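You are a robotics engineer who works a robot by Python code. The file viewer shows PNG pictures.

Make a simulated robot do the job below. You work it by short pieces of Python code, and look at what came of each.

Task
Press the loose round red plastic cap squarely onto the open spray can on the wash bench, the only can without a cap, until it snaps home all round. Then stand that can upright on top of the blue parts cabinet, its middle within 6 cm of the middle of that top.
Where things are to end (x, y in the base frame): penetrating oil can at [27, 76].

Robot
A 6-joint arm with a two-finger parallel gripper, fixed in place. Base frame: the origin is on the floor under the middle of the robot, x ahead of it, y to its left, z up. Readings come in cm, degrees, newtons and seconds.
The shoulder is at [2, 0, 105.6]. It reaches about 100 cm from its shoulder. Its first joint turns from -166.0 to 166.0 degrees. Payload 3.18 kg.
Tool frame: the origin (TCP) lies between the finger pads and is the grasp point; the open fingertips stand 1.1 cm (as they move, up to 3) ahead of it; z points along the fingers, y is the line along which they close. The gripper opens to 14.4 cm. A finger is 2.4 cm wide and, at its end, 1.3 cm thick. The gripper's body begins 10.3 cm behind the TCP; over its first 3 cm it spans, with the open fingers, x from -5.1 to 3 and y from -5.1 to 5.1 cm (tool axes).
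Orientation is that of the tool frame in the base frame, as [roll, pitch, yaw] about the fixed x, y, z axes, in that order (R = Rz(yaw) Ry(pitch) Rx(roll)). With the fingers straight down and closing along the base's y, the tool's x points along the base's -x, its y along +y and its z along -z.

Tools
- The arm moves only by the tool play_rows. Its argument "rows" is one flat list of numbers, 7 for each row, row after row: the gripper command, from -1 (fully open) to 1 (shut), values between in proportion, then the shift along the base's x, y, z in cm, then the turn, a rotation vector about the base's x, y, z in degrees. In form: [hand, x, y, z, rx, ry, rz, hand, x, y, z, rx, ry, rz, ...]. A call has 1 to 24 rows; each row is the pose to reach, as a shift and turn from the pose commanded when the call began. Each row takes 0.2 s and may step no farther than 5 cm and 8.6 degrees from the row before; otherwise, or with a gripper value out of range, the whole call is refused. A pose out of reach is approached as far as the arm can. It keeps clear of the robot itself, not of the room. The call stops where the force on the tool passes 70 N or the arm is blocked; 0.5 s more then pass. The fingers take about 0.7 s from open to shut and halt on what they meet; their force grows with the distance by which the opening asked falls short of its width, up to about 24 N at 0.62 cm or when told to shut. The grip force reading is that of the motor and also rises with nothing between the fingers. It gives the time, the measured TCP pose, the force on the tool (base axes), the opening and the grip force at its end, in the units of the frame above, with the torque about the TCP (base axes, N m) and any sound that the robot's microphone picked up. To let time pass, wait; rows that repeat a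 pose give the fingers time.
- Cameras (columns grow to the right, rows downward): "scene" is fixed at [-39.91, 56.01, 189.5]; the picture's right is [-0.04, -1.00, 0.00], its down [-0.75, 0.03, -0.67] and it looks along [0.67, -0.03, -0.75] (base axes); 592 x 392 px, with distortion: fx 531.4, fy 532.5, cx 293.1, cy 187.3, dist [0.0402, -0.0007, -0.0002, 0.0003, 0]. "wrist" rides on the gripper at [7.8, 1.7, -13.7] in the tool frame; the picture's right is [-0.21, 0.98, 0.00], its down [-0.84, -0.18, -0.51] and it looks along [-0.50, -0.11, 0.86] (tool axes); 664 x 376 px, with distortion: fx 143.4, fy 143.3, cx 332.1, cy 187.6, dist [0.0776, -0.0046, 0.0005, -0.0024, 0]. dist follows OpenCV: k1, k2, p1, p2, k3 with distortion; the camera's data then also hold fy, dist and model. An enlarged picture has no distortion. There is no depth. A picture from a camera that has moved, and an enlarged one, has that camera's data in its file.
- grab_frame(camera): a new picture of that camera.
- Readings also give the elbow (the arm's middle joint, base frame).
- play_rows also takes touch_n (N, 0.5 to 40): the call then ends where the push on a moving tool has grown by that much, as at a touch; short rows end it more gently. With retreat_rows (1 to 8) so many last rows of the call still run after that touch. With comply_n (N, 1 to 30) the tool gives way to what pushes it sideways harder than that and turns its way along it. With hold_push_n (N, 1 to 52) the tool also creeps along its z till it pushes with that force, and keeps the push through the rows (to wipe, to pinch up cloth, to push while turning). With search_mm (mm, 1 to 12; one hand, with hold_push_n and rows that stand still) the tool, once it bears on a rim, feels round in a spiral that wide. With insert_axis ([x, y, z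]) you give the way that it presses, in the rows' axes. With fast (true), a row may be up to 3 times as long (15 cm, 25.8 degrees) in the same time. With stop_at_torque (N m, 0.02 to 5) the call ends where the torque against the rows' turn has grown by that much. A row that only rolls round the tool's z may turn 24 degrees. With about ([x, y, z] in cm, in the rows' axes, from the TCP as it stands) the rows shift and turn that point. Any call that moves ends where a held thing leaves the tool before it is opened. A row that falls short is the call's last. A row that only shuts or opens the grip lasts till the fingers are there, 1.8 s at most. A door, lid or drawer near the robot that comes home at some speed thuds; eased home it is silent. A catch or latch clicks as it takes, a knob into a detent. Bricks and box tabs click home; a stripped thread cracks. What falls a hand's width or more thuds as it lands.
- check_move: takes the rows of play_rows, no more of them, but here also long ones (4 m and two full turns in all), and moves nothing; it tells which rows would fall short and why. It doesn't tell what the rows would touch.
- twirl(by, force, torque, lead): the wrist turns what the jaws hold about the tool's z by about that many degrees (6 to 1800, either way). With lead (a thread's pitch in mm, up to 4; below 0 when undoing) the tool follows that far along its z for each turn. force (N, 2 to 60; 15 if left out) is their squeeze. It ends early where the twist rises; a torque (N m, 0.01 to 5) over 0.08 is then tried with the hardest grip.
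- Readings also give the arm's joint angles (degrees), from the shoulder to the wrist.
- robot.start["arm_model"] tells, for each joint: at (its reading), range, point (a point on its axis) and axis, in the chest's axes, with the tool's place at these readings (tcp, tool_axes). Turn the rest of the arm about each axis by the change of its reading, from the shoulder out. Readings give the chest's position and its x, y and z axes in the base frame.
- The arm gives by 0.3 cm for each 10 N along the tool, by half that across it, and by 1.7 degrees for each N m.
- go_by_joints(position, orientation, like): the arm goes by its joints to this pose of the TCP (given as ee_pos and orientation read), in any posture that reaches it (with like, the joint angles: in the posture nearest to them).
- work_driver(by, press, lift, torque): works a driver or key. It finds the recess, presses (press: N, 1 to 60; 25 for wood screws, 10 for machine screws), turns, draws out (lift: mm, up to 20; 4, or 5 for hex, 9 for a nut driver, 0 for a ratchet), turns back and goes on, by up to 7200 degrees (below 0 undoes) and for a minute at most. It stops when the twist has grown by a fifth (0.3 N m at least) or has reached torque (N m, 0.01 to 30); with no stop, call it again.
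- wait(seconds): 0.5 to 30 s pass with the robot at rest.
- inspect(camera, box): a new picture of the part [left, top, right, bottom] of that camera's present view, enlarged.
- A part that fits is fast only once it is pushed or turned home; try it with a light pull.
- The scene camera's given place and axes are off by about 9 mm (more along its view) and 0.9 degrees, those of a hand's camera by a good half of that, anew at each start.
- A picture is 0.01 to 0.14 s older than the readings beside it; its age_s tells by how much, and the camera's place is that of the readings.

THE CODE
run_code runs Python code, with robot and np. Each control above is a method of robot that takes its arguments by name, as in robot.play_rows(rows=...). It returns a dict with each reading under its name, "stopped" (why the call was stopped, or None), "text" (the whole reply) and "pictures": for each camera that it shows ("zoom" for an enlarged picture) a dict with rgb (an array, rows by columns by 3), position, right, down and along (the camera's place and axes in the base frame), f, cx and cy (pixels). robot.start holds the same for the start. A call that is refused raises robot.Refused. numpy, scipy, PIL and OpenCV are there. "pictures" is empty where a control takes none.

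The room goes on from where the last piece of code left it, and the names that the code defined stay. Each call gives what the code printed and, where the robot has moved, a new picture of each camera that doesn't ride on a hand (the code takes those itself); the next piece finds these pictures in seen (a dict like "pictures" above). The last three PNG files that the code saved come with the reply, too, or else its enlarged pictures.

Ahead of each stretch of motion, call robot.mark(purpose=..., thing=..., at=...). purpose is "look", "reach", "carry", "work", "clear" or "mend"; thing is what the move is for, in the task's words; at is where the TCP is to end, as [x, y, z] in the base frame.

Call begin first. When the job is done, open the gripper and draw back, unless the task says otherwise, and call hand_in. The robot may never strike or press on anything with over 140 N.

Request:
begin()

```text
The code runs in /workdir/runs/start0.
t: 0.0
ee_pos: [42.31, 11.7, 95.63]
orientation: [-179.9, 0.0, 180.0]
ft_force: [1.3, 0.9, -0.7]
ft_torque: [0.0, -0.02, -0.03]
grip_width: 14.37
grasp_force: 0.1
joint angles: [-16.1, 16.1, 0.0, 116.8, 0.0, 47.1, 16.1]
elbow: [16.04, 4.32, 142.5]
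chest position: [0.05, 0.02, 105.58]
chest axes: [[1.0, 0.0, 0.0], [0.0, 1.0, 0.0], [0.0, 0.0, 1.0]]
at 0 s; pictures: scene
```

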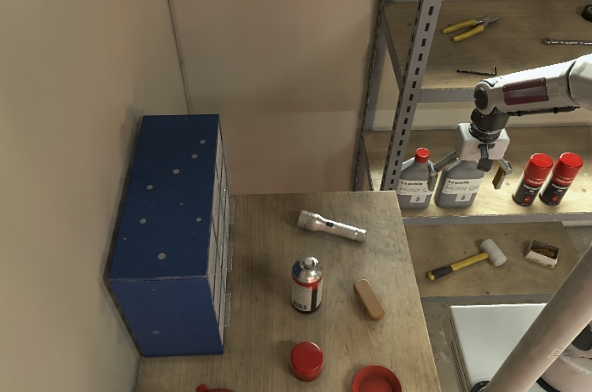

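```python
from PIL import Image
import json
print({k:v for k,v in robot.start.items() if k not in('pictures',)})
s=robot.start['pictures']['scene']
print({k:v for k,v in s.items() if k!='rgb'})
w=robot.grab_frame(camera='wrist')
print(w['text'])
wp=w['pictures']['wrist']
print({k:v for k,v in wp.items() if k!='rgb'})
Image.fromarray(wp['rgb']).resize((1328,752),Image.LANCZOS).save('w0.png')
Image.fromarray(s['rgb']).resize((1184,784),Image.LANCZOS).save('s0.png')
z=robot.inspect(camera='scene',box=[250,230,430,392])
zp=z['pictures']['zoom']
print({k:v for k,v in zp.items() if k!='rgb'}, zp['rgb'].shape)
Image.fromarray(zp['rgb']).save('z0.png')
```

```text
{'stopped': None, 'text': 't: 0.0\nee_pos: [42.31, 11.7, 95.63]\norientation: [-179.9, 0.0, 180.0]\nft_force: [1.3, 0.9, -0.7]\nft_torque: [0.0, -0.02, -0.03]\ngrip_width: 14.37\ngrasp_force: 0.1\njoint angles: [-16.1, 16.1, 0.0, 116.8, 0.0, 47.1, 16.1]\nelbow: [16.04, 4.32, 142.5]\nchest position: [0.05, 0.02, 105.58]\nchest axes: [[1.0, 0.0, 0.0], [0.0, 1.0, 0.0], [0.0, 0.0, 1.0]]', 't': 0.0, 'ee_pos': [42.31, 11.7, 95.63], 'orientation': [-179.9, 0.0, 180.0], 'ft_force': [1.3, 0.9, -0.7], 'ft_torque': [0.0, -0.02, -0.03], 'grip_width': 14.37, 'grasp_force': 0.1, 'joint angles': [-16.1, 16.1, 0.0, 116.8, 0.0, 47.1, 16.1], 'elbow': [16.04, 4.32, 142.5], 'chest position': [0.05, 0.02, 105.58], 'chest axes': [[1.0, 0.0, 0.0], [0.0, 1.0, 0.0], [0.0, 0.0, 1.0]], 'arm_model': {'at': [-16.11, 16.13, 0.0, 116.79, 0.0, 47.08, 16.11], 'range': [[-164.0, 164.0], [-84.0, 118.0], [0.0, 0.0], [2.0, 147.0], [-164.0, 164.0], [-115.0, 55.0], [-172.0, 172.0]], 'point': [[2.0, 0.0, -16.84], [2.0, 0.0, 0.0], [5.15, 0.91, 11.34], [16.04, 4.06, 36.73], [26.12, 6.97, 32.2], [42.22, 11.62, 16.62], [42.22, 11.62, 9.62]], 'axis': [[0.0, 0.0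, -1.0], [-0.2776, 0.9607, 0.0], [0.0, 0.0, 0.0], [-0.2776, 0.9607, 0.0], [0.7036, 0.2033, -0.681], [-0.2776, 0.9607, 0.0], [0.0, 0.0, -1.0]], 'slides': [False, False, False, False, False, False, False], 'tcp': [42.22, 11.62, -9.98], 'tool_axes': [[-1.0, 0.0, 0.0], [0.0, 1.0, 0.0], [0.0, 0.0, -1.0]]}}
{'position': array([-39.91,  56.01, 189.5 ]), 'right': array([-0.0406, -0.9992,  0.    ]), 'down': array([-0.7458,  0.0303, -0.6655]), 'along': array([ 0.665 , -0.027 , -0.7464]), 'f': 531.4, 'cx': 293.1, 'cy': 187.3, 'fy': 532.5, 'dist': array([ 0.0402, -0.0007, -0.0002,  0.0003,  0.    ]), 'model': 'radial', 'age_s': 0.046}
taken
{'position': array([ 34.51,  13.3 , 109.25]), 'right': array([ 2.087e-01,  9.780e-01, -1.000e-04]), 'down': array([ 0.8424, -0.1797,  0.508 ]), 'along': array([ 0.4968, -0.1061, -0.8614]), 'f': 143.4, 'cx': 332.1, 'cy': 187.6, 'fy': 143.3, 'dist': array([ 0.0776, -0.0046,  0.0005, -0.0024,  0.    ]), 'model': 'radial', 'age_s': 0.038}
{'position': array([-39.91,  56.01, 189.5 ]), 'right': array([-0.0406, -0.9992,  0.    ]), 'down': array([-0.7458,  0.0303, -0.6655]), 'along': array([ 0.665 , -0.027 , -0.7464]), 'f': 1298.7, 'cx': 181.8, 'cy': -103.9, 'age_s': 0.046} (393, 592, 3)
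at 0 s; pictures: w0.png, s0.png, z0.png
```

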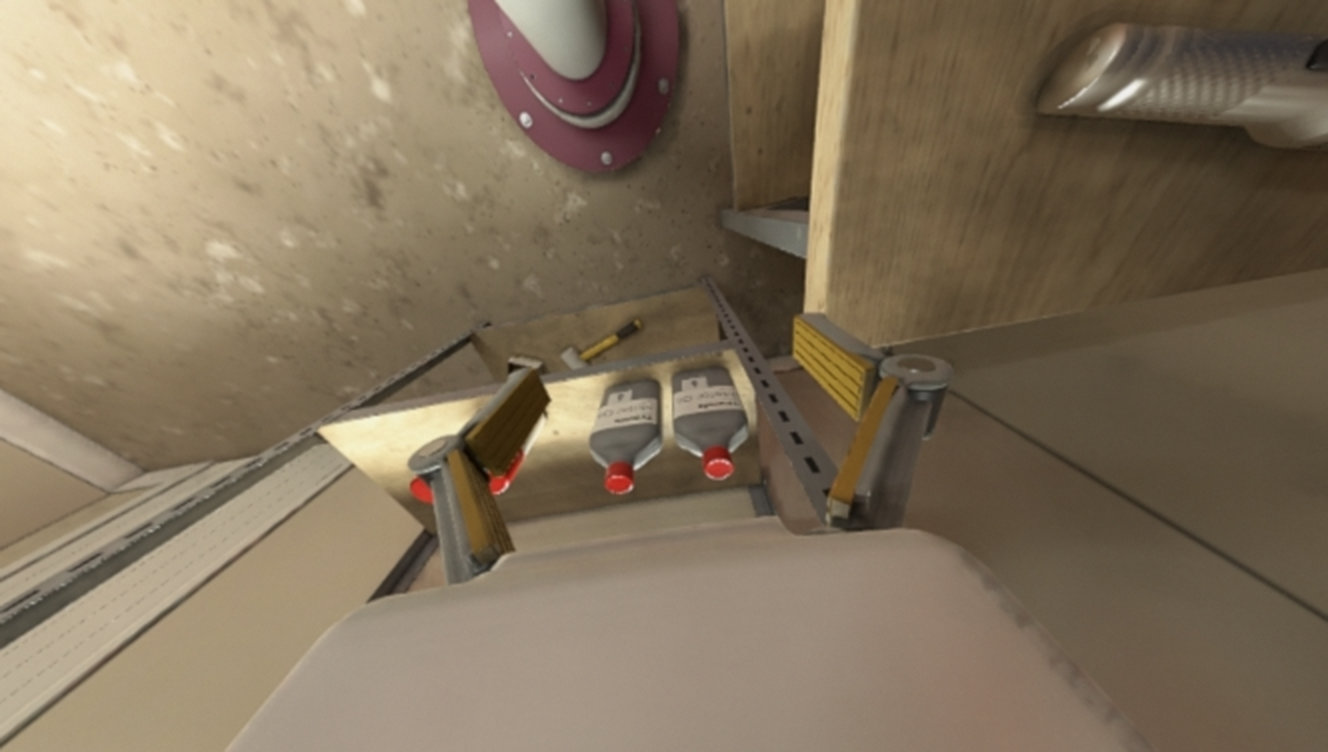

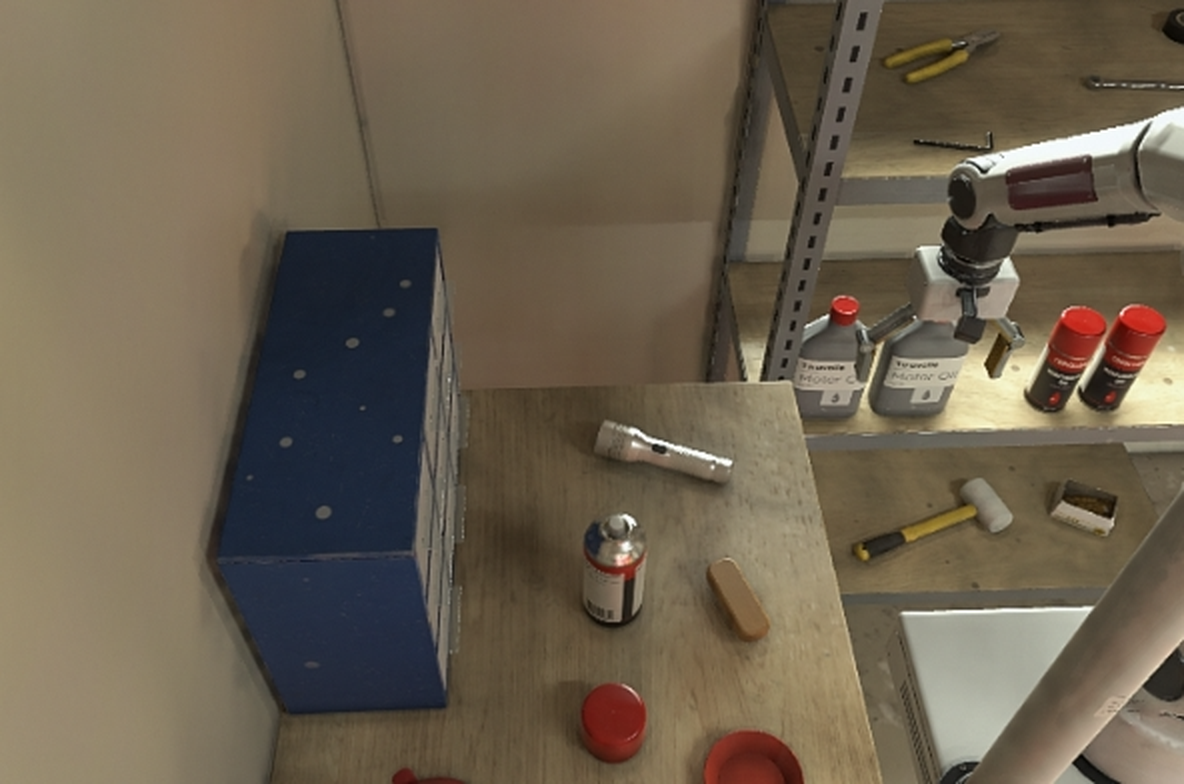

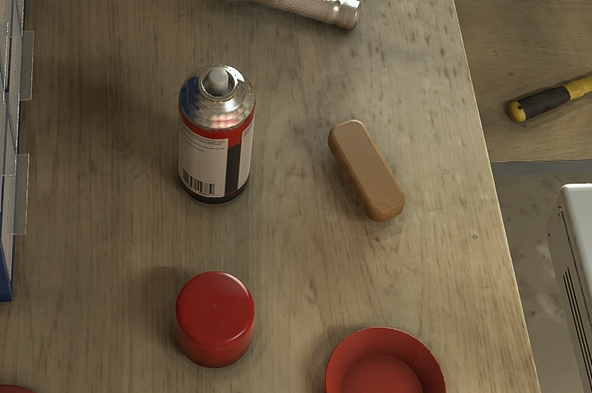

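```python
import cv2
from scipy.spatial.transform import Rotation as Rot
def ray(p,u,v):
    if 'dist' in p and p['dist'] is not None:
        K=np.array([[p['f'],0,p['cx']],[0,p.get('fy',p['f']),p['cy']],[0,0,1]])
        xy=cv2.undistortPointsIter(np.array([[[u,v]]],float),K,np.array(p['dist'],float),None,None,(3,100,1e-9))[0,0]
    else:
        xy=np.array([(u-p['cx'])/p['f'],(v-p['cy'])/p['f']])
    d=xy[0]*np.array(p['right'])+xy[1]*np.array(p['down'])+np.array(p['along'])
    return np.array(p['position'],float),d/np.linalg.norm(d)
def proj(p,P):
    P=np.atleast_2d(np.array(P,float))-p['position']
    c=np.stack([P@p['right'],P@p['down'],P@p['along']],1)
    if 'dist' in p and p['dist'] is not None:
        K=np.array([[p['f'],0,p['cx']],[0,p.get('fy',p['f']),p['cy']],[0,0,1]])
        return cv2.projectPoints(c,np.zeros(3),np.zeros(3),K,np.array(p['dist'],float))[0][:,0]
    return np.stack([c[:,0]/c[:,2]*p['f']+p['cx'],c[:,1]/c[:,2]*p['f']+p['cy']],1)
def onz(p,u,v,z):
    o,d=ray(p,u,v); return o+d*(z-o[2])/d[2]
def tri(*rs):
    A=np.zeros((3,3));b=np.zeros(3)
    for o,d in rs:
        M=np.eye(3)-np.outer(d,d);A+=M;b+=M@o
    X=np.linalg.solve(A,b)
    return X,[np.linalg.norm(np.cross(X-o,d)) for o,d in rs]
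print('bench corner',tri(ray(s,793/2,381/2),ray(wp,810/2,355/2)))
print('flash end',tri(ray(s,730/2,470/2),ray(wp,1070/2,75/2)))
print('bottle cap',tri(ray(s,845/2,303/2),ray(wp,718/2,466/2)))
print('hammer end',tri(ray(s,858/2,550/2),ray(wp,638/2,324/2)))
zs={}
for n,b in [('can',[275,245,341,325]),('cap',[275,330,341,392]),('cab',[95,100,255,370])]:
    zs[n]=robot.inspect(camera='scene',box=b)['pictures']['zoom']
    print(n,{k:v for k,v in zs[n].items() if k!='rgb'}, zs[n]['rgb'].shape)
    im=Image.fromarray(zs[n]['rgb']); im.resize((im.width*2,im.height*2),Image.LANCZOS).save(f'z_{n}.png')
```

```text
bench corner (array([50.716802  , 24.87799067, 84.0494317 ]), [np.float64(0.8533636416517624), np.float64(0.8533636416517935)])
flash end (array([34.82963607, 35.41862622, 86.80174889]), [np.float64(0.7342913800698055), np.float64(0.7342913800697976)])
bottle cap (array([69.13523497, 13.9675227 , 79.88675449]), [np.float64(0.7884764926576538), np.float64(0.7884764926576544)])
hammer end (array([67.38839848, -1.4062027 , 15.86250511]), [np.float64(1.4762079807225235), np.float64(1.4762079807225224)])
can {'position': array([-39.91,  56.01, 189.5 ]), 'right': array([-0.0406, -0.9992,  0.    ]), 'down': array([-0.7458,  0.0303, -0.6655]), 'along': array([ 0.665 , -0.027 , -0.7464]), 'f': 2622.0, 'cx': 222.5, 'cy': -283.9, 'age_s': 0.046} (393, 592, 3)
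cap {'position': array([-39.91,  56.01, 189.5 ]), 'right': array([-0.0406, -0.9992,  0.    ]), 'down': array([-0.7458,  0.0303, -0.6655]), 'along': array([ 0.665 , -0.027 , -0.7464]), 'f': 3413.2, 'cx': 200.6, 'cy': -912.2, 'age_s': 0.046} (393, 592, 3)
cab {'position': array([-39.91,  56.01, 189.5 ]), 'right': array([-0.0406, -0.9992,  0.    ]), 'down': array([-0.7458,  0.0303, -0.6655]), 'along': array([ 0.665 , -0.027 , -0.7464]), 'f': 776.8, 'cx': 450.9, 'cy': 127.1, 'age_s': 0.046} (393, 592, 3)
at 0 s; pictures: z_can.png, z_cap.png, z_cab.png
```

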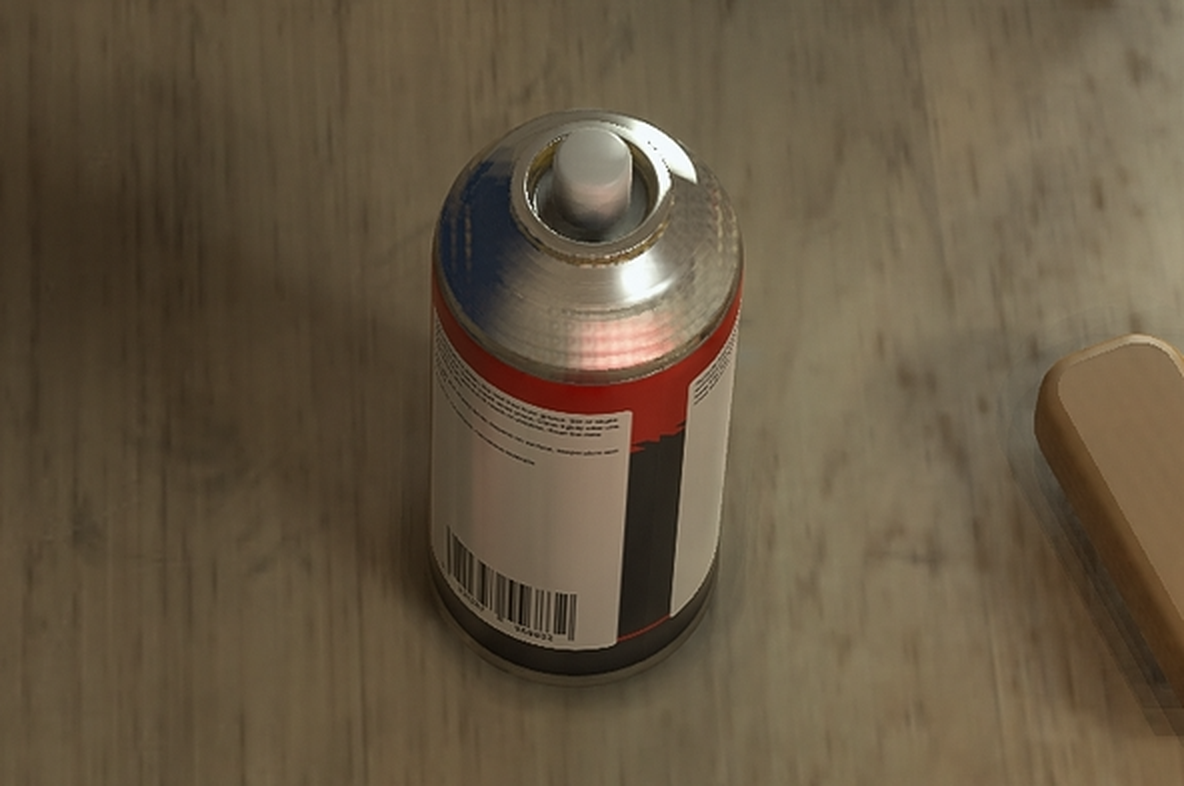

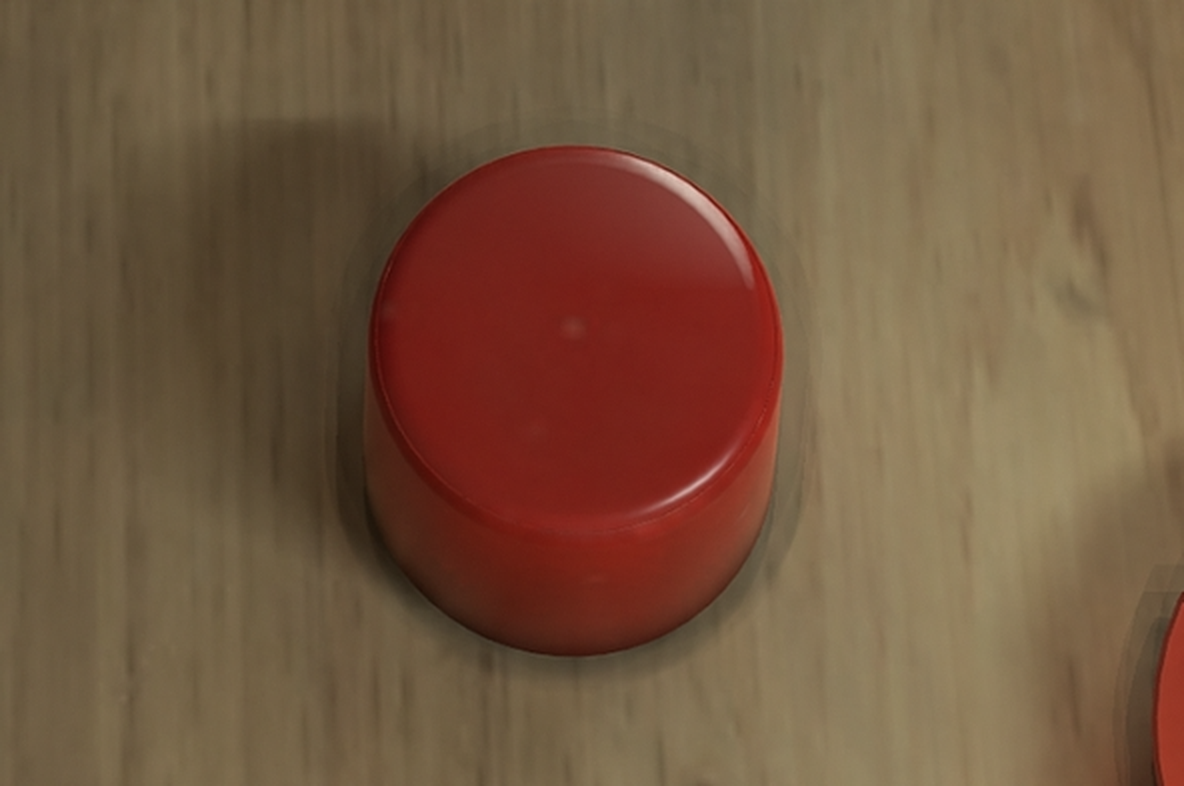

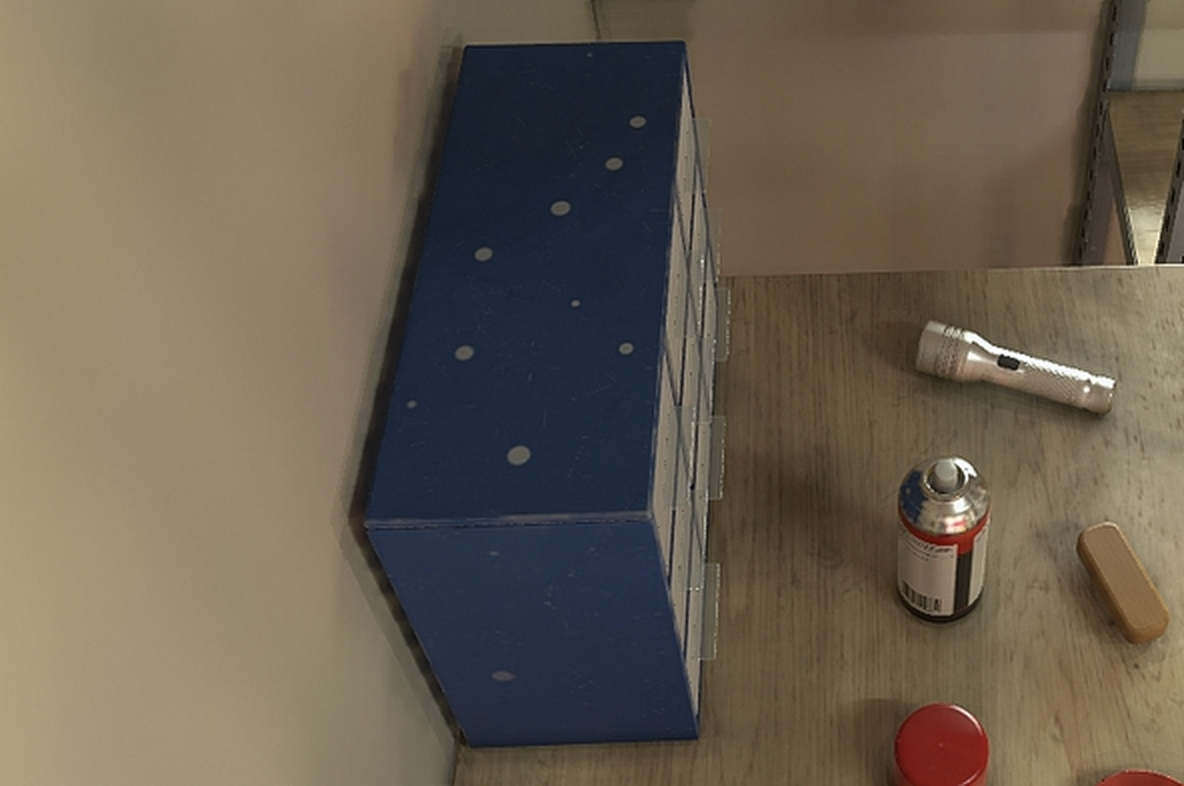

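```python
def zz(u,v): return ((u+.5)/2-.5,(v+.5)/2-.5)
for zb in (83,85,87):
    print('zb',zb)
    c=zs['cab']
    b1=onz(c,*zz(697,738),zb); b2=onz(c,*zz(470,745),zb)
    # top height: where the ray through the top corner passes above b1
    o,d=ray(c,*zz(651,517)); t=(b1[0]-o[0])/d[0]; T=o+d*t
    print(' cab base',b1.round(1),b2.round(1),'top',T.round(1))
    cs=np.array([onz(c,*zz(*q),T[2]) for q in [(651,517),(365,523),(465,45),(685,41)]])
    print(cs.round(1),cs.mean(0).round(1))
    print(' can front bottom',onz(zs['can'],*zz(572,685),zb).round(2), 'cap front bottom',onz(zs['cap'],*zz(572,657),zb).round(2))
    print(' bench corner',onz(s,793/2,381/2,zb).round(1),onz(s,880/2,780/2,zb).round(1))
```

```text
zb 83
 cab base [ 9.1 68.8 83. ] [ 9.2 85.  83. ] top [  9.1  68.5 112.4]
[[  9.1  68.5 112.4]
 [  9.3  85.  112.4]
 [ 51.3  85.4 112.4]
 [ 51.1  68.8 112.4]] [ 30.2  76.9 112.4]
 can front bottom [17.25 50.85 83.  ] cap front bottom [ 2.44 51.6  83.  ]
 bench corner [52.7 24.7 83. ] [-0.2 25.1 83. ]
zb 85
 cab base [ 8.1 68.6 85. ] [ 8.3 84.5 85. ] top [  8.1  68.3 113.9]
[[  8.1  68.3 113.9]
 [  8.4  84.4 113.9]
 [ 49.6  84.8 113.9]
 [ 49.4  68.5 113.9]] [ 28.9  76.5 113.9]
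 can front bottom [16.18 50.95 85.  ] cap front bottom [ 1.64 51.68 85.  ]
 bench corner [51.  25.2 85. ] [-0.9 25.7 85. ]
zb 87
 cab base [ 7.2 68.3 87. ] [ 7.3 83.9 87. ] top [  7.2  68.1 115.3]
[[  7.2  68.1 115.3]
 [  7.5  83.9 115.3]
 [ 47.9  84.3 115.3]
 [ 47.7  68.3 115.3]] [ 27.6  76.1 115.3]
 can front bottom [15.11 51.04 87.  ] cap front bottom [ 0.85 51.77 87.  ]
 bench corner [49.2 25.8 87. ] [-1.6 26.3 87. ]
at 0 s; pictures: none, as the robot has not moved
```

```python
from scipy.optimize import least_squares
def circ_res(p,pts,c,r,z):
    return [np.hypot(*(onz(p,u,v,z)[:2]-c))-r for u,v in pts]
zb=86
can_bot=[zz(*q) for q in [(572,685),(500,667),(650,662),(450,622),(700,612)]]
can_rim=[zz(*q) for q in [(433,255),(744,245),(590,385),(480,350),(700,345)]]
cup=[zz(*q) for q in [(511,190),(671,190),(590,258)]]
def f(x):
    return circ_res(zs['can'],can_bot,x[:2],x[2],zb)+circ_res(zs['can'],can_rim,x[:2],x[2],x[3])
r=least_squares(f,[19,51,3.25,98]);print('can',r.x.round(2),np.round(r.fun,2))
o,d=ray(zs['can'],*zz(592,155));print('nozzle top',o+d*(r.x[0]-o[0])/d[0])
cap_bot=[zz(*q) for q in [(572,657),(480,635),(670,632),(400,572),(745,560)]]
cap_top=[zz(*q) for q in [(575,146),(369,335),(783,335),(440,195),(715,195)]]
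def f2(x):
    return circ_res(zs['cap'],cap_bot,x[:2],x[2],zb)+circ_res(zs['cap'],cap_top,x[:2],x[4],x[3])
r2=least_squares(f2,[4,51,3.25,91,3.1]);print('cap',r2.x.round(2),np.round(r2.fun,2))
o,d=ray(zs['cap'],*zz(574,327));print('cap top centre',o+d*(r2.x[0]-o[0])/d[0])
print('brush',onz(s,720/2,565/2,89),onz(s,755/2,635/2,89),'bowl',onz(s,754/2,732/2,90))
R0=Rot.from_euler('xyz',robot.start['orientation'],degrees=True); P0=np.array(robot.start['ee_pos'])
Rdown=Rot.from_matrix(np.array([[-1,0,0],[0,1,0],[0,0,-1]]))
def Rt(az,tilt=0): # azimuth of the approach, lean of the fingers outward from straight down
    return Rot.from_euler('z',az,degrees=True)*Rot.from_euler('y',-tilt,degrees=True)*Rdown
def row(h,P,R,Pc=P0,Rc=R0): return [h,*(np.array(P)-Pc),*(R*Rc.inv()).as_rotvec(degrees=True)]
for tilt in (45,55,65):
    rows=row(-.3,[4.5,51.7,108],Rt(85))+row(-.3,[4.5,51.7,90],Rt(85))+row(-.3,[19,51,110],Rt(85))+row(-.3,[17,43,106],Rt(72,tilt))+row(-.3,[19,51,94],Rt(72,tilt))+row(-.3,[20,55,126],Rt(72,tilt))+row(-.3,[27,76,126],Rt(72,tilt))+row(-.3,[27,76,122],Rt(72,tilt))
    print(tilt,robot.check_move(rows=[float(x) for x in rows])['text'])
for n,b in [('L',[180,160,290,310]),('R',[380,140,490,290])]:
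    zs['f0'+n]=robot.inspect(camera='wrist',box=b)['pictures']['zoom']
    im=Image.fromarray(zs['f0'+n]['rgb']); im.resize((im.width*2,im.height*2),Image.LANCZOS).save(f'f0{n}.png')
zs['g0']=robot.inspect(camera='scene',box=[410,100,530,200])['pictures']['zoom']
im=Image.fromarray(zs['g0']['rgb']); im.resize((im.width*2,im.height*2),Image.LANCZOS).save('g0.png')
```

```text
can [18.84 50.77  3.18 98.29] [ 0.03  0.05 -0.07  0.04 -0.08 -0.07  0.08 -0.01  0.01  0.02]
nozzle top [ 18.84093446  50.69747415 101.75531677]
cap [ 4.43 51.57  3.19 90.22  3.15] [-0.   -0.   -0.02  0.06 -0.04 -0.01 -0.01  0.01 -0.04  0.05]
cap top centre [ 4.43353113 51.59895495 90.6703518 ]
brush [21.28674745 38.91864652 89.        ] [12.83246233 36.3483067  89.        ] bowl [ 2.17626502 38.16010057 90.        ]
45 would fall short: row 1, 2, 3, 4, 5, 6, 7 (row 1: joint 5 at its end (1 is at the shoulder); short by 27.2 cm and 40.0 degrees; another posture of the arm reaches the last pose)
55 would fall short: row 1, 2, 3, 4, 5, 6, 7, 8 (row 1: joint 5 at its end (1 is at the shoulder); short by 27.2 cm and 40.0 degrees; another posture of the arm reaches the last pose)
65 would fall short: row 1, 2, 3, 4, 5, 6, 7, 8 (row 1: joint 5 at its end (1 is at the shoulder); short by 27.2 cm and 40.0 degrees; another posture of the arm reaches the last pose)
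at 0 s; pictures: scene, f0L.png, f0R.png, g0.png
```

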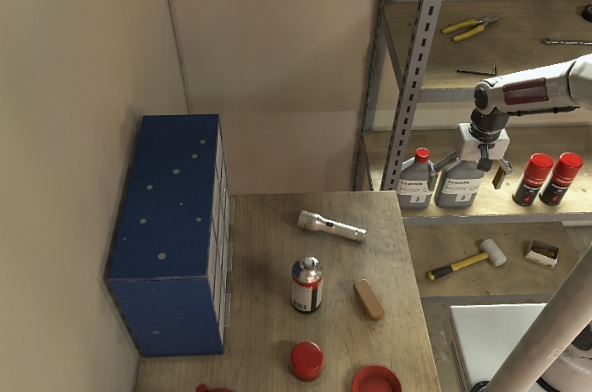

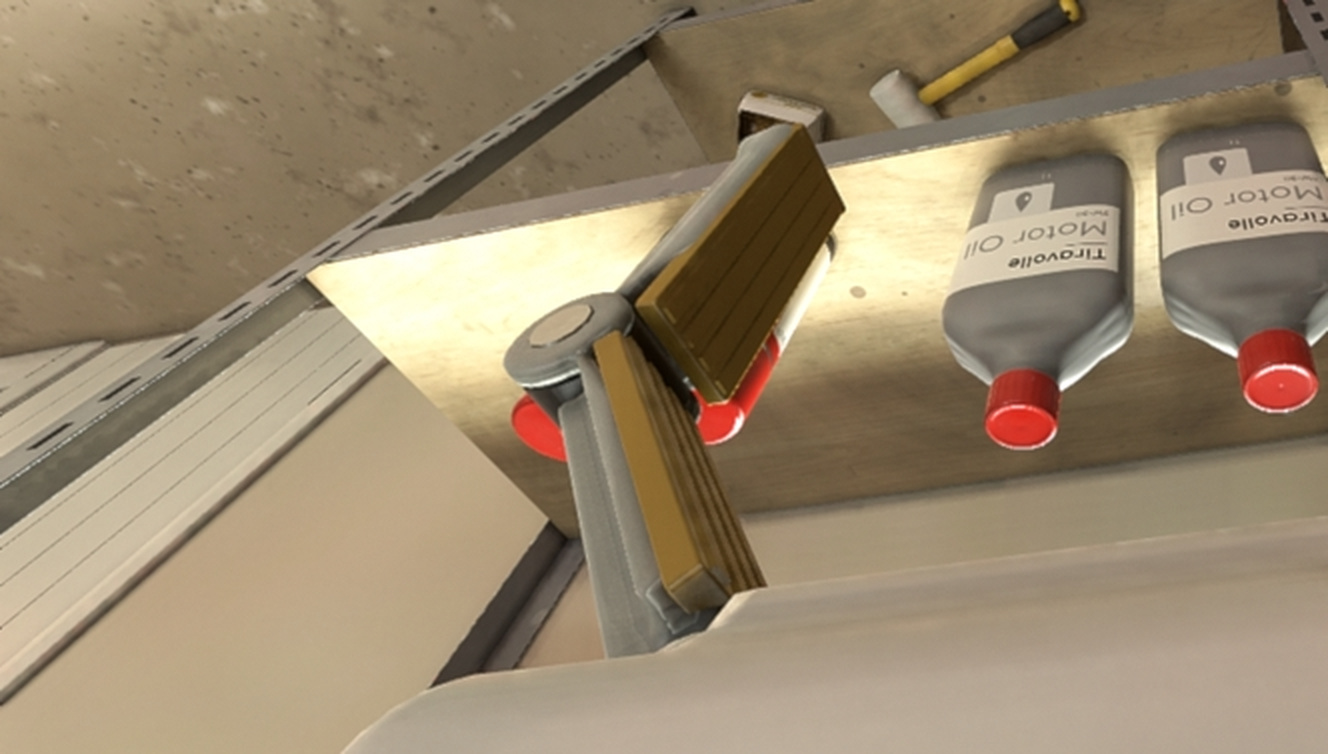

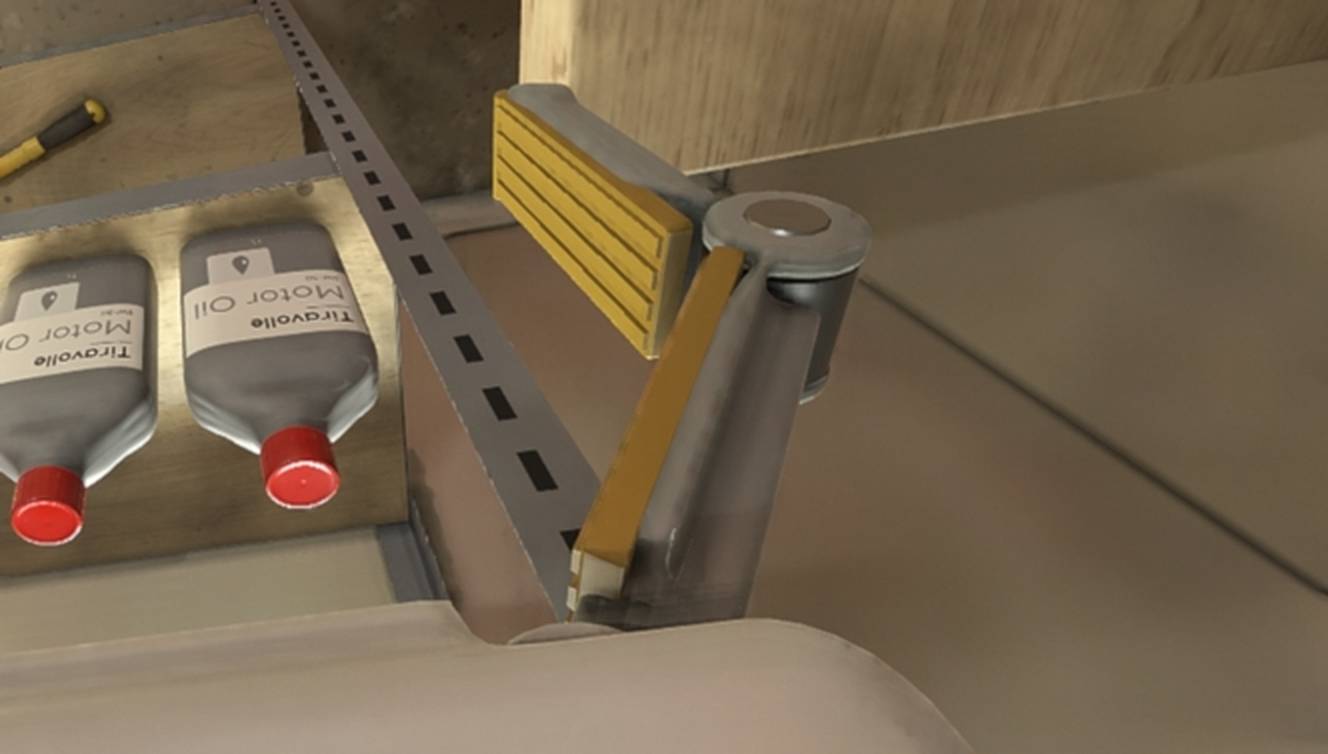

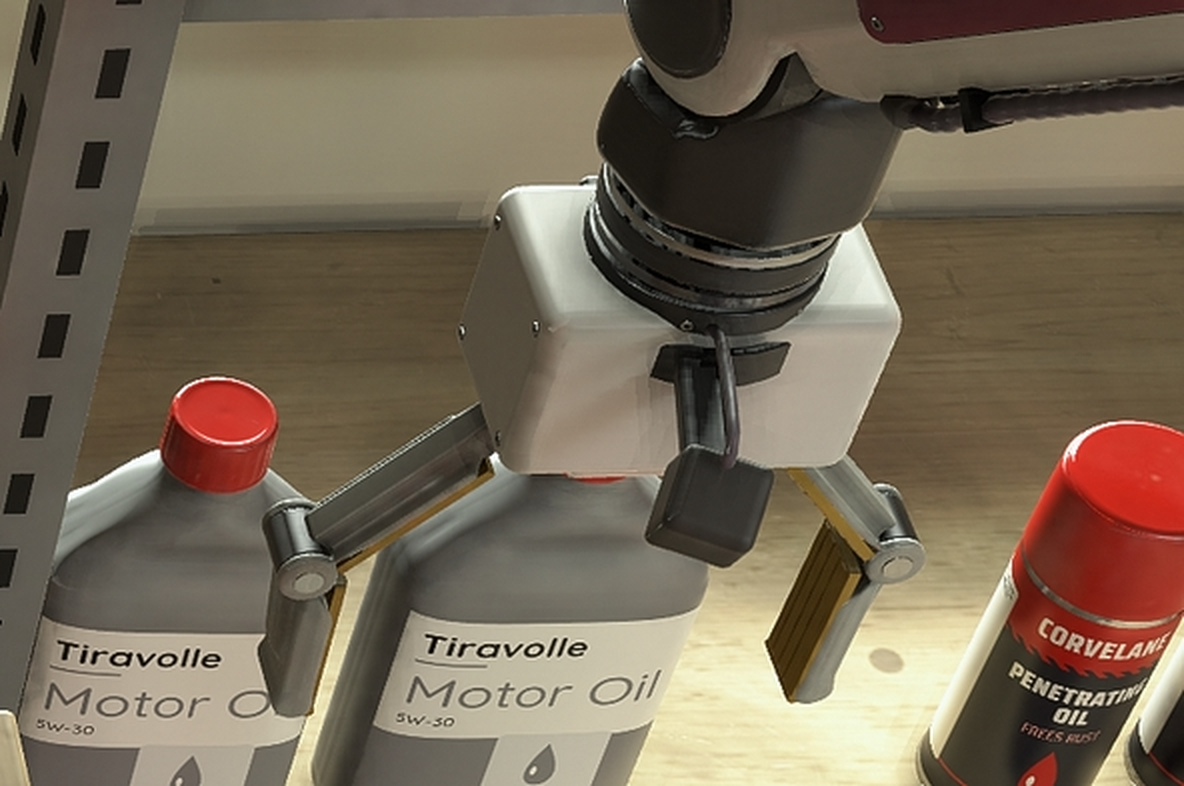

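```python
zs['pole']=robot.inspect(camera='scene',box=[420,220,592,392])['pictures']['zoom']
im=Image.fromarray(zs['pole']['rgb']); im.resize((im.width*2,im.height*2),Image.LANCZOS).save('pole.png')
print(proj(s,[[2,0,0],[2,0,50],[2,0,80],[2,0,88],[2,0,105.6],[16,4.3,142.5]]).round())
print('flange',onz(wp,287,40,0))
def pol(az,r,z): return np.array([2+r*np.cos(np.radians(az)),r*np.sin(np.radians(az)),z])
rows=row(-.3,pol(40,43,101),Rt(35,12))+row(-.3,pol(60,43,103),Rt(60,20))+row(-.3,pol(87,49,98),Rt(87,20))+row(-.3,pol(87,51.7,89),Rt(87,20))+row(-.3,pol(87,51.7,107),Rt(87,20))+row(-.3,pol(71.7,53.5,107),Rt(71.7,20))+row(-.3,pol(71.7,53.5,101),Rt(71.7,20))+row(-.3,pol(71.7,53.5,93),Rt(71.7,55))+row(-.3,pol(71.7,57,126),Rt(71.7,55))+row(-.3,pol(71.7,80,126),Rt(71.7,55))+row(-.3,pol(71.7,80,121),Rt(71.7,55))
print(robot.check_move(rows=[float(x) for x in rows])['text'])
# finger pad corners against the wrist camera's given place
def tool2base(P,R,q): return np.array(P)+R.apply(q)
for n,sy in(('f0L',-1),('f0R',1)):
    print(n,((proj(zs[n],tool2base(P0,R0,[[1.2,sy*7.19,1.1],[-1.2,sy*7.19,1.1],[1.2,sy*7.19,-4],[-1.2,sy*7.19,-4]]))+.5)*2-.5).round())
print('g0',((proj(zs['g0'],tool2base(P0,R0,[[1.2,-7.19,1.1],[-1.2,-7.19,1.1],[1.2,7.19,1.1]]))+.5)*2-.5).round())
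```

```text
[[465. 482.]
 [512. 430.]
 [557. 381.]
 [572. 365.]
 [612. 322.]
 [656.  99.]]
flange [ 4.35731132 -4.3476602   0.        ]
every row is in reach
f0L [[816. 129.]
 [859. 215.]
 [703. 280.]
 [769. 380.]]
f0R [[494. 103.]
 [492. 203.]
 [627. 221.]
 [612. 347.]]
g0 [[807. 726.]
 [784. 666.]
 [332. 741.]]
at 0 s; pictures: scene, pole.png
```

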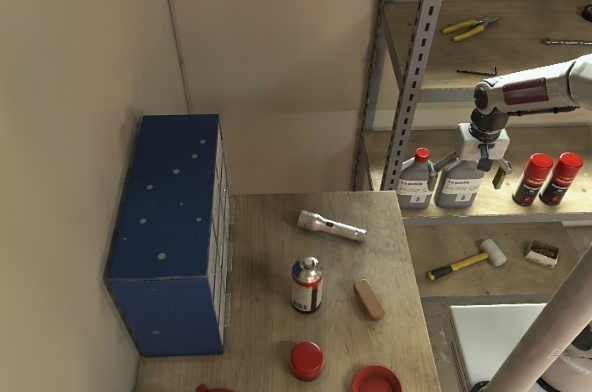

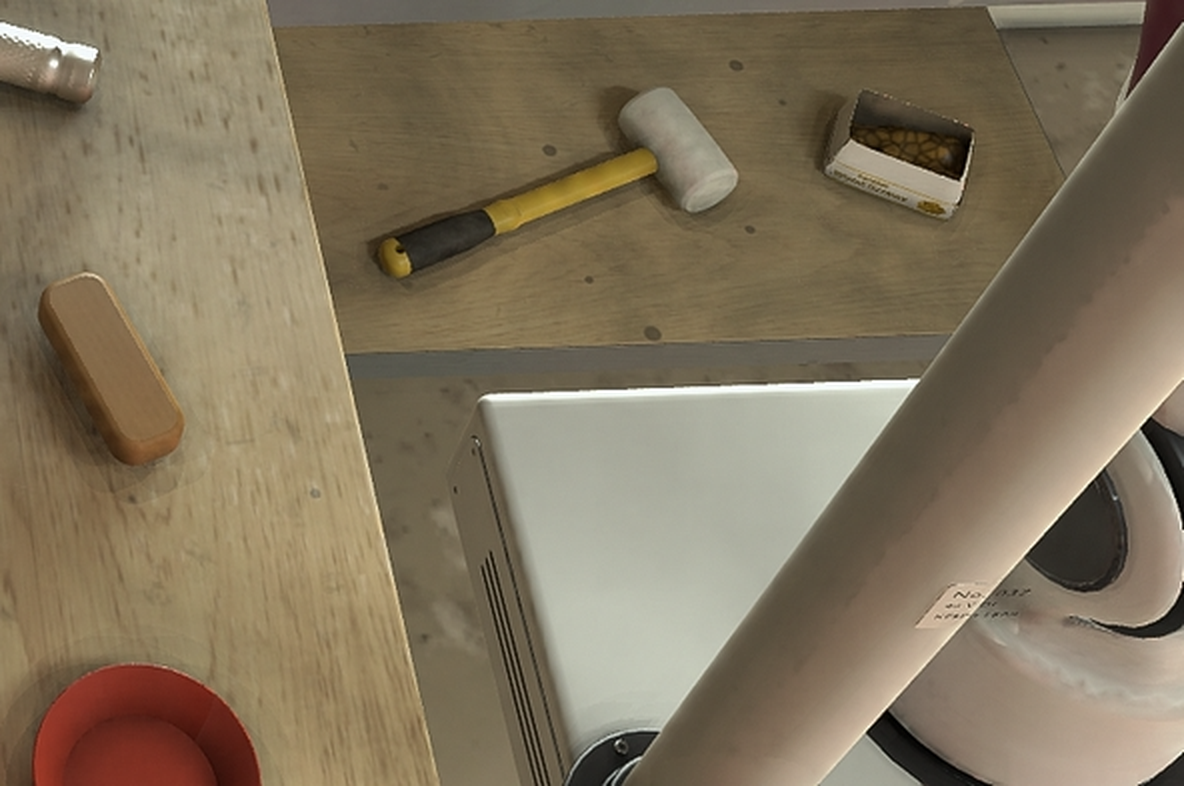

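```python
p=zs['pole'];print({k:v for k,v in p.items() if k!='rgb'})
def plane(p,a,b):
    n=np.cross(ray(p,*zz(*a))[1],ray(p,*zz(*b))[1]);return n/np.linalg.norm(n)
nl=plane(p,(662,732),(1184,25)); nr=plane(p,(820,786),(1184,385))
ax=np.cross(nl,nr);ax/=np.linalg.norm(ax);print('axis',ax,'angle',np.degrees(np.arccos(nl@nr)))
for z in (70,75,80,85):
    print(z,'ring',onz(p,*zz(625,732),z).round(1),onz(p,*zz(565,786),z).round(1),'box corner',onz(p,*zz(480,397),z).round(1),'base ring',onz(p,*zz(872,730),z).round(1),onz(p,*zz(945,786),z).round(1),'pole mid',onz(p,*zz(720,786),z).round(1))
zs['pole2']=robot.inspect(camera='scene',box=[455,330,592,392])['pictures']['zoom']
im=Image.fromarray(zs['pole2']['rgb']); im.resize((im.width*2,im.height*2),Image.LANCZOS).save('pole2.png')
zs['pole3']=robot.inspect(camera='scene',box=[470,30,592,300])['pictures']['zoom']
im=Image.fromarray(zs['pole3']['rgb']); im.resize((im.width*2,im.height*2),Image.LANCZOS).save('pole3.png')
zs['w1']=robot.inspect(camera='wrist',box=[0,0,664,120])['pictures']['zoom']
im=Image.fromarray(zs['w1']['rgb']); im.resize((im.width*2,im.height*2),Image.LANCZOS).save('w1.png')
for az in (90,100,110,120,140):
    rows=row(-.3,pol(45,45,98),Rt(45,20))+row(-.3,pol(az,50,92),Rt(az,20))
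    print(az,robot.check_move(rows=[float(x) for x in rows])['text'])
```

```text
{'position': array([-39.91,  56.01, 189.5 ]), 'right': array([-0.0406, -0.9992,  0.    ]), 'down': array([-0.7458,  0.0303, -0.6655]), 'along': array([ 0.665 , -0.027 , -0.7464]), 'f': 1223.9, 'cx': -118.6, 'cy': -74.4, 'age_s': 0.046}
axis [ 1.85912671e-02  3.70872551e-04 -9.99827099e-01] angle 5.895613221579298
70 ring [ 6.5 11.4 70. ] [ 3.9 15.1 70. ] box corner [25.1 14.2 70. ] base ring [ 6.1 -0.8 70. ] [ 3.2 -3.5 70. ] pole mid [ 3.6  7.5 70. ]
75 ring [ 4.5 13.3 75. ] [ 2.1 16.8 75. ] box corner [22.4 16.  75. ] base ring [ 4.1  1.5 75. ] [ 1.4 -1.  75. ] pole mid [ 1.8  9.5 75. ]
80 ring [ 2.6 15.1 80. ] [ 0.3 18.5 80. ] box corner [19.7 17.7 80. ] base ring [ 2.2  3.9 80. ] [-0.4  1.5 80. ] pole mid [-0.  11.6 80. ]
85 ring [ 0.6 17.  85. ] [-1.6 20.2 85. ] box corner [17.  19.5 85. ] base ring [ 0.3  6.3 85. ] [-2.2  4.  85. ] pole mid [-1.8 13.6 85. ]
90 every row is in reach
100 would fall short: row 2 (row 2: the arm would meet the robot's body; short by 9.2 cm and 11.0 degrees; no clear posture reaches the last pose from here; it does with the tool turned by [-2.0, 14.0, 5.0] degrees about the base axes)
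110 would fall short: row 2 (row 2: the arm would meet the robot's body; short by 16.5 cm and 21.0 degrees; no clear posture reaches the last pose from here)
120 would fall short: row 2 (row 2: the arm would meet the robot's body; short by 24.0 cm and 31.0 degrees; no clear posture reaches the last pose from here)
140 would fall short: row 2 (row 2: joint 3 at its end (1 is at the shoulder); short by 45.8 cm and 62.0 degrees; another posture of the arm reaches the last pose)
at 0 s; pictures: scene, pole2.png, pole3.png, w1.png
```

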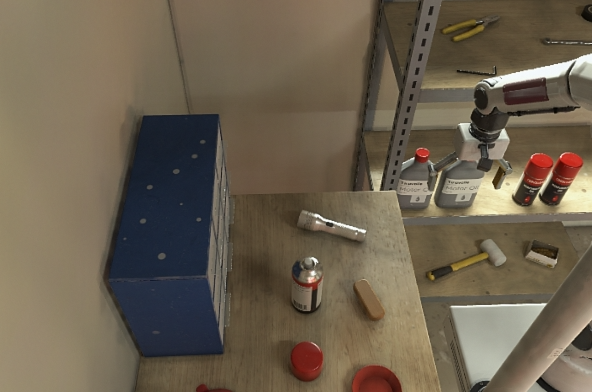

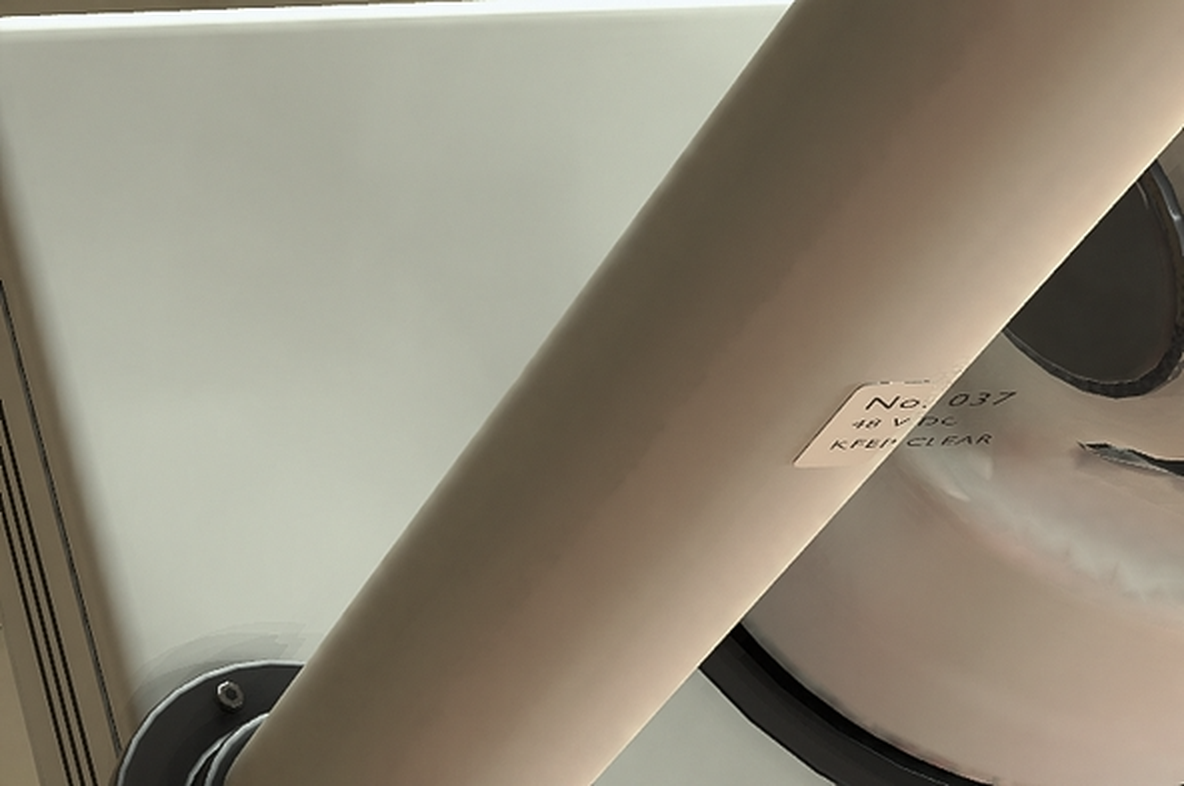

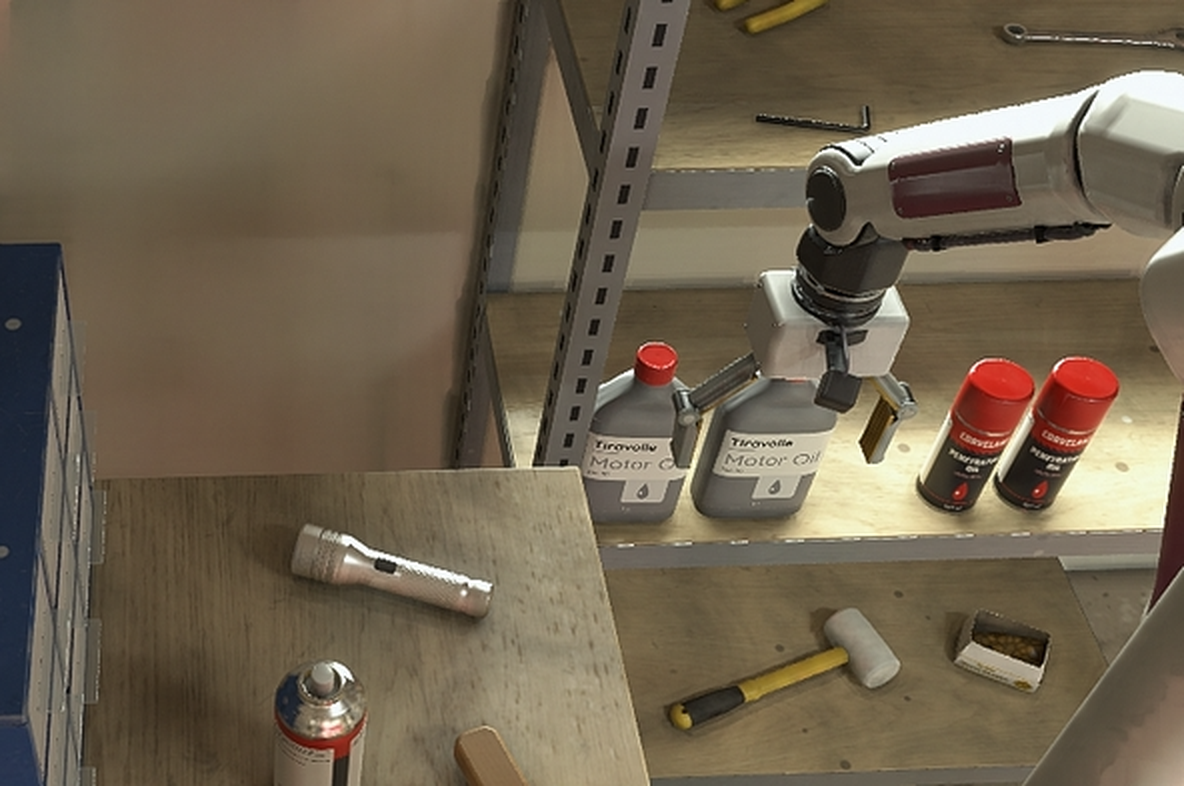

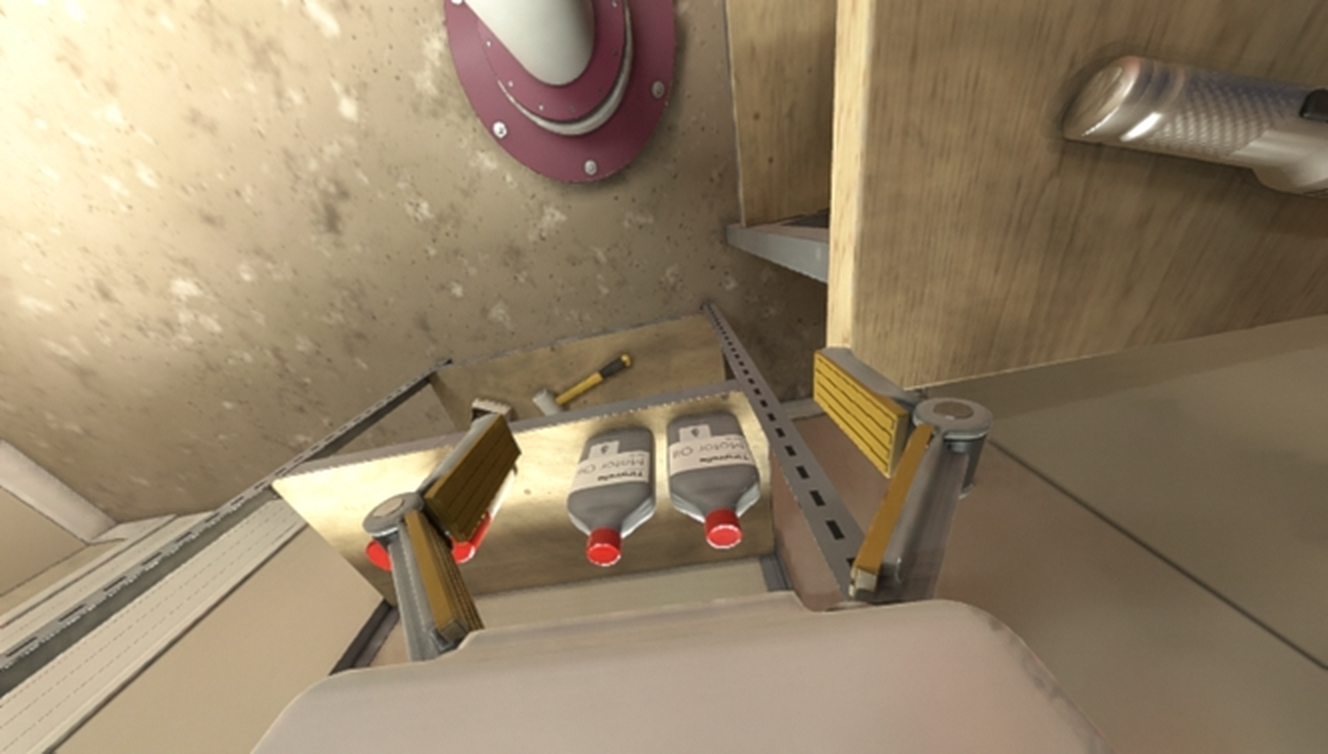

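```python
from scipy.interpolate import PchipInterpolator
cmd={'P':P0.copy(),'R':R0,'h':-1.0}
log=[]
def mkrows(poses):
    rows=[]
    for h,P,R in poses: rows+=row(h,P,R,cmd['P'],cmd['R'])
    return [float(x) for x in rows]
def spline(keys,step=4.0,ang=7.0,ease=True):
    # keys: (h, x,y,z, az, tilt)
    K=np.array(keys,float)
    d=[max(np.linalg.norm(b[1:4]-a[1:4])/step,(Rt(*b[4:6])*Rt(*a[4:6]).inv()).magnitude()*57.3/ang,1e-3) for a,b in zip(K[:-1],K[1:])]
    t=np.r_[0,np.cumsum(d)];S=PchipInterpolator(t,K)
    n=max(1,int(np.ceil(t[-1])))
    while True:
        w=np.ones(n+2) if (ease and n>2) else np.ones(n)
        if ease and n>2: w[0]=.55;w[-1]=.35;w[-2]=.7
        Q=S(np.r_[0,np.cumsum(w)/w.sum()*t[-1]])
        ok=all(np.linalg.norm(b[1:4]-a[1:4])<4.9 and (Rt(*b[4:6])*Rt(*a[4:6]).inv()).magnitude()*57.3<8.4 for a,b in zip(Q[:-1],Q[1:]))
        if ok: break
        n+=1
    return [(float(np.clip(q[0],-1,1)),q[1:4],Rt(*q[4:6])) for q in Q[1:]]
def play(poses,**kw):
    r=robot.play_rows(rows=mkrows(poses),**kw)
    print(r['text'])
    if r['stopped'] is None and not kw.get('hold_push_n'):
        cmd['h'],cmd['P'],cmd['R']=poses[-1][0],np.array(poses[-1][1]),poses[-1][2]
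    else:
        cmd['h']=poses[-1][0];cmd['P']=np.array(r['ee_pos']);cmd['R']=Rot.from_euler('xyz',r['orientation'],degrees=True)
    log.append(r);return r
def snap(name,cam,box=None,scale=2):
    p=(robot.inspect(camera=cam,box=[int(b) for b in box])['pictures']['zoom'] if box is not None else robot.grab_frame(camera=cam)['pictures'][cam])
    zs[name]=p
    im=Image.fromarray(p['rgb']); im.resize((im.width*scale,im.height*scale),Image.LANCZOS).save(name+'.png');return p
def boxat(p,P,w,h):
    u,v=proj(p,P)[0];return [u-w/2,v-h/2,u+w/2,v+h/2]
keys=[(-1,*P0,0,0),(-.7,*pol(38,42.5,100.5),30,11),(-.35,*pol(66,43,103),66,20)]
ps=spline(keys);print(len(ps),robot.check_move(rows=mkrows(ps))['text'])
robot.mark(purpose='reach',thing='red plastic cap',at=[4.4,51.6,90])
rA=play(ps)
wA=snap('wA','wrist')
```

```text
12 every row is in reach
t: 4.2
ee_pos: [19.62, 39.19, 103.08]
orientation: [179.8, 20.1, -114.0]
ft_force: [-0.1, -0.5, 0.3]
ft_torque: [0.01, -0.03, -0.03]
grip_width: 9.68
grasp_force: 0.2
joint angles: [-65.9, 0.9, 0.0, 125.3, 0.3, 33.9, -0.3]
elbow: [4.12, 4.16, 144.8]
joints allow a turn about the tool's z of: [170.0, -170.0]
chest position: [0.05, 0.02, 105.58]
chest axes: [[1.0, 0.0, 0.0], [0.0, 1.0, 0.0], [0.0, 0.0, 1.0]]
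at 4 s; pictures: scene, wA.png
```

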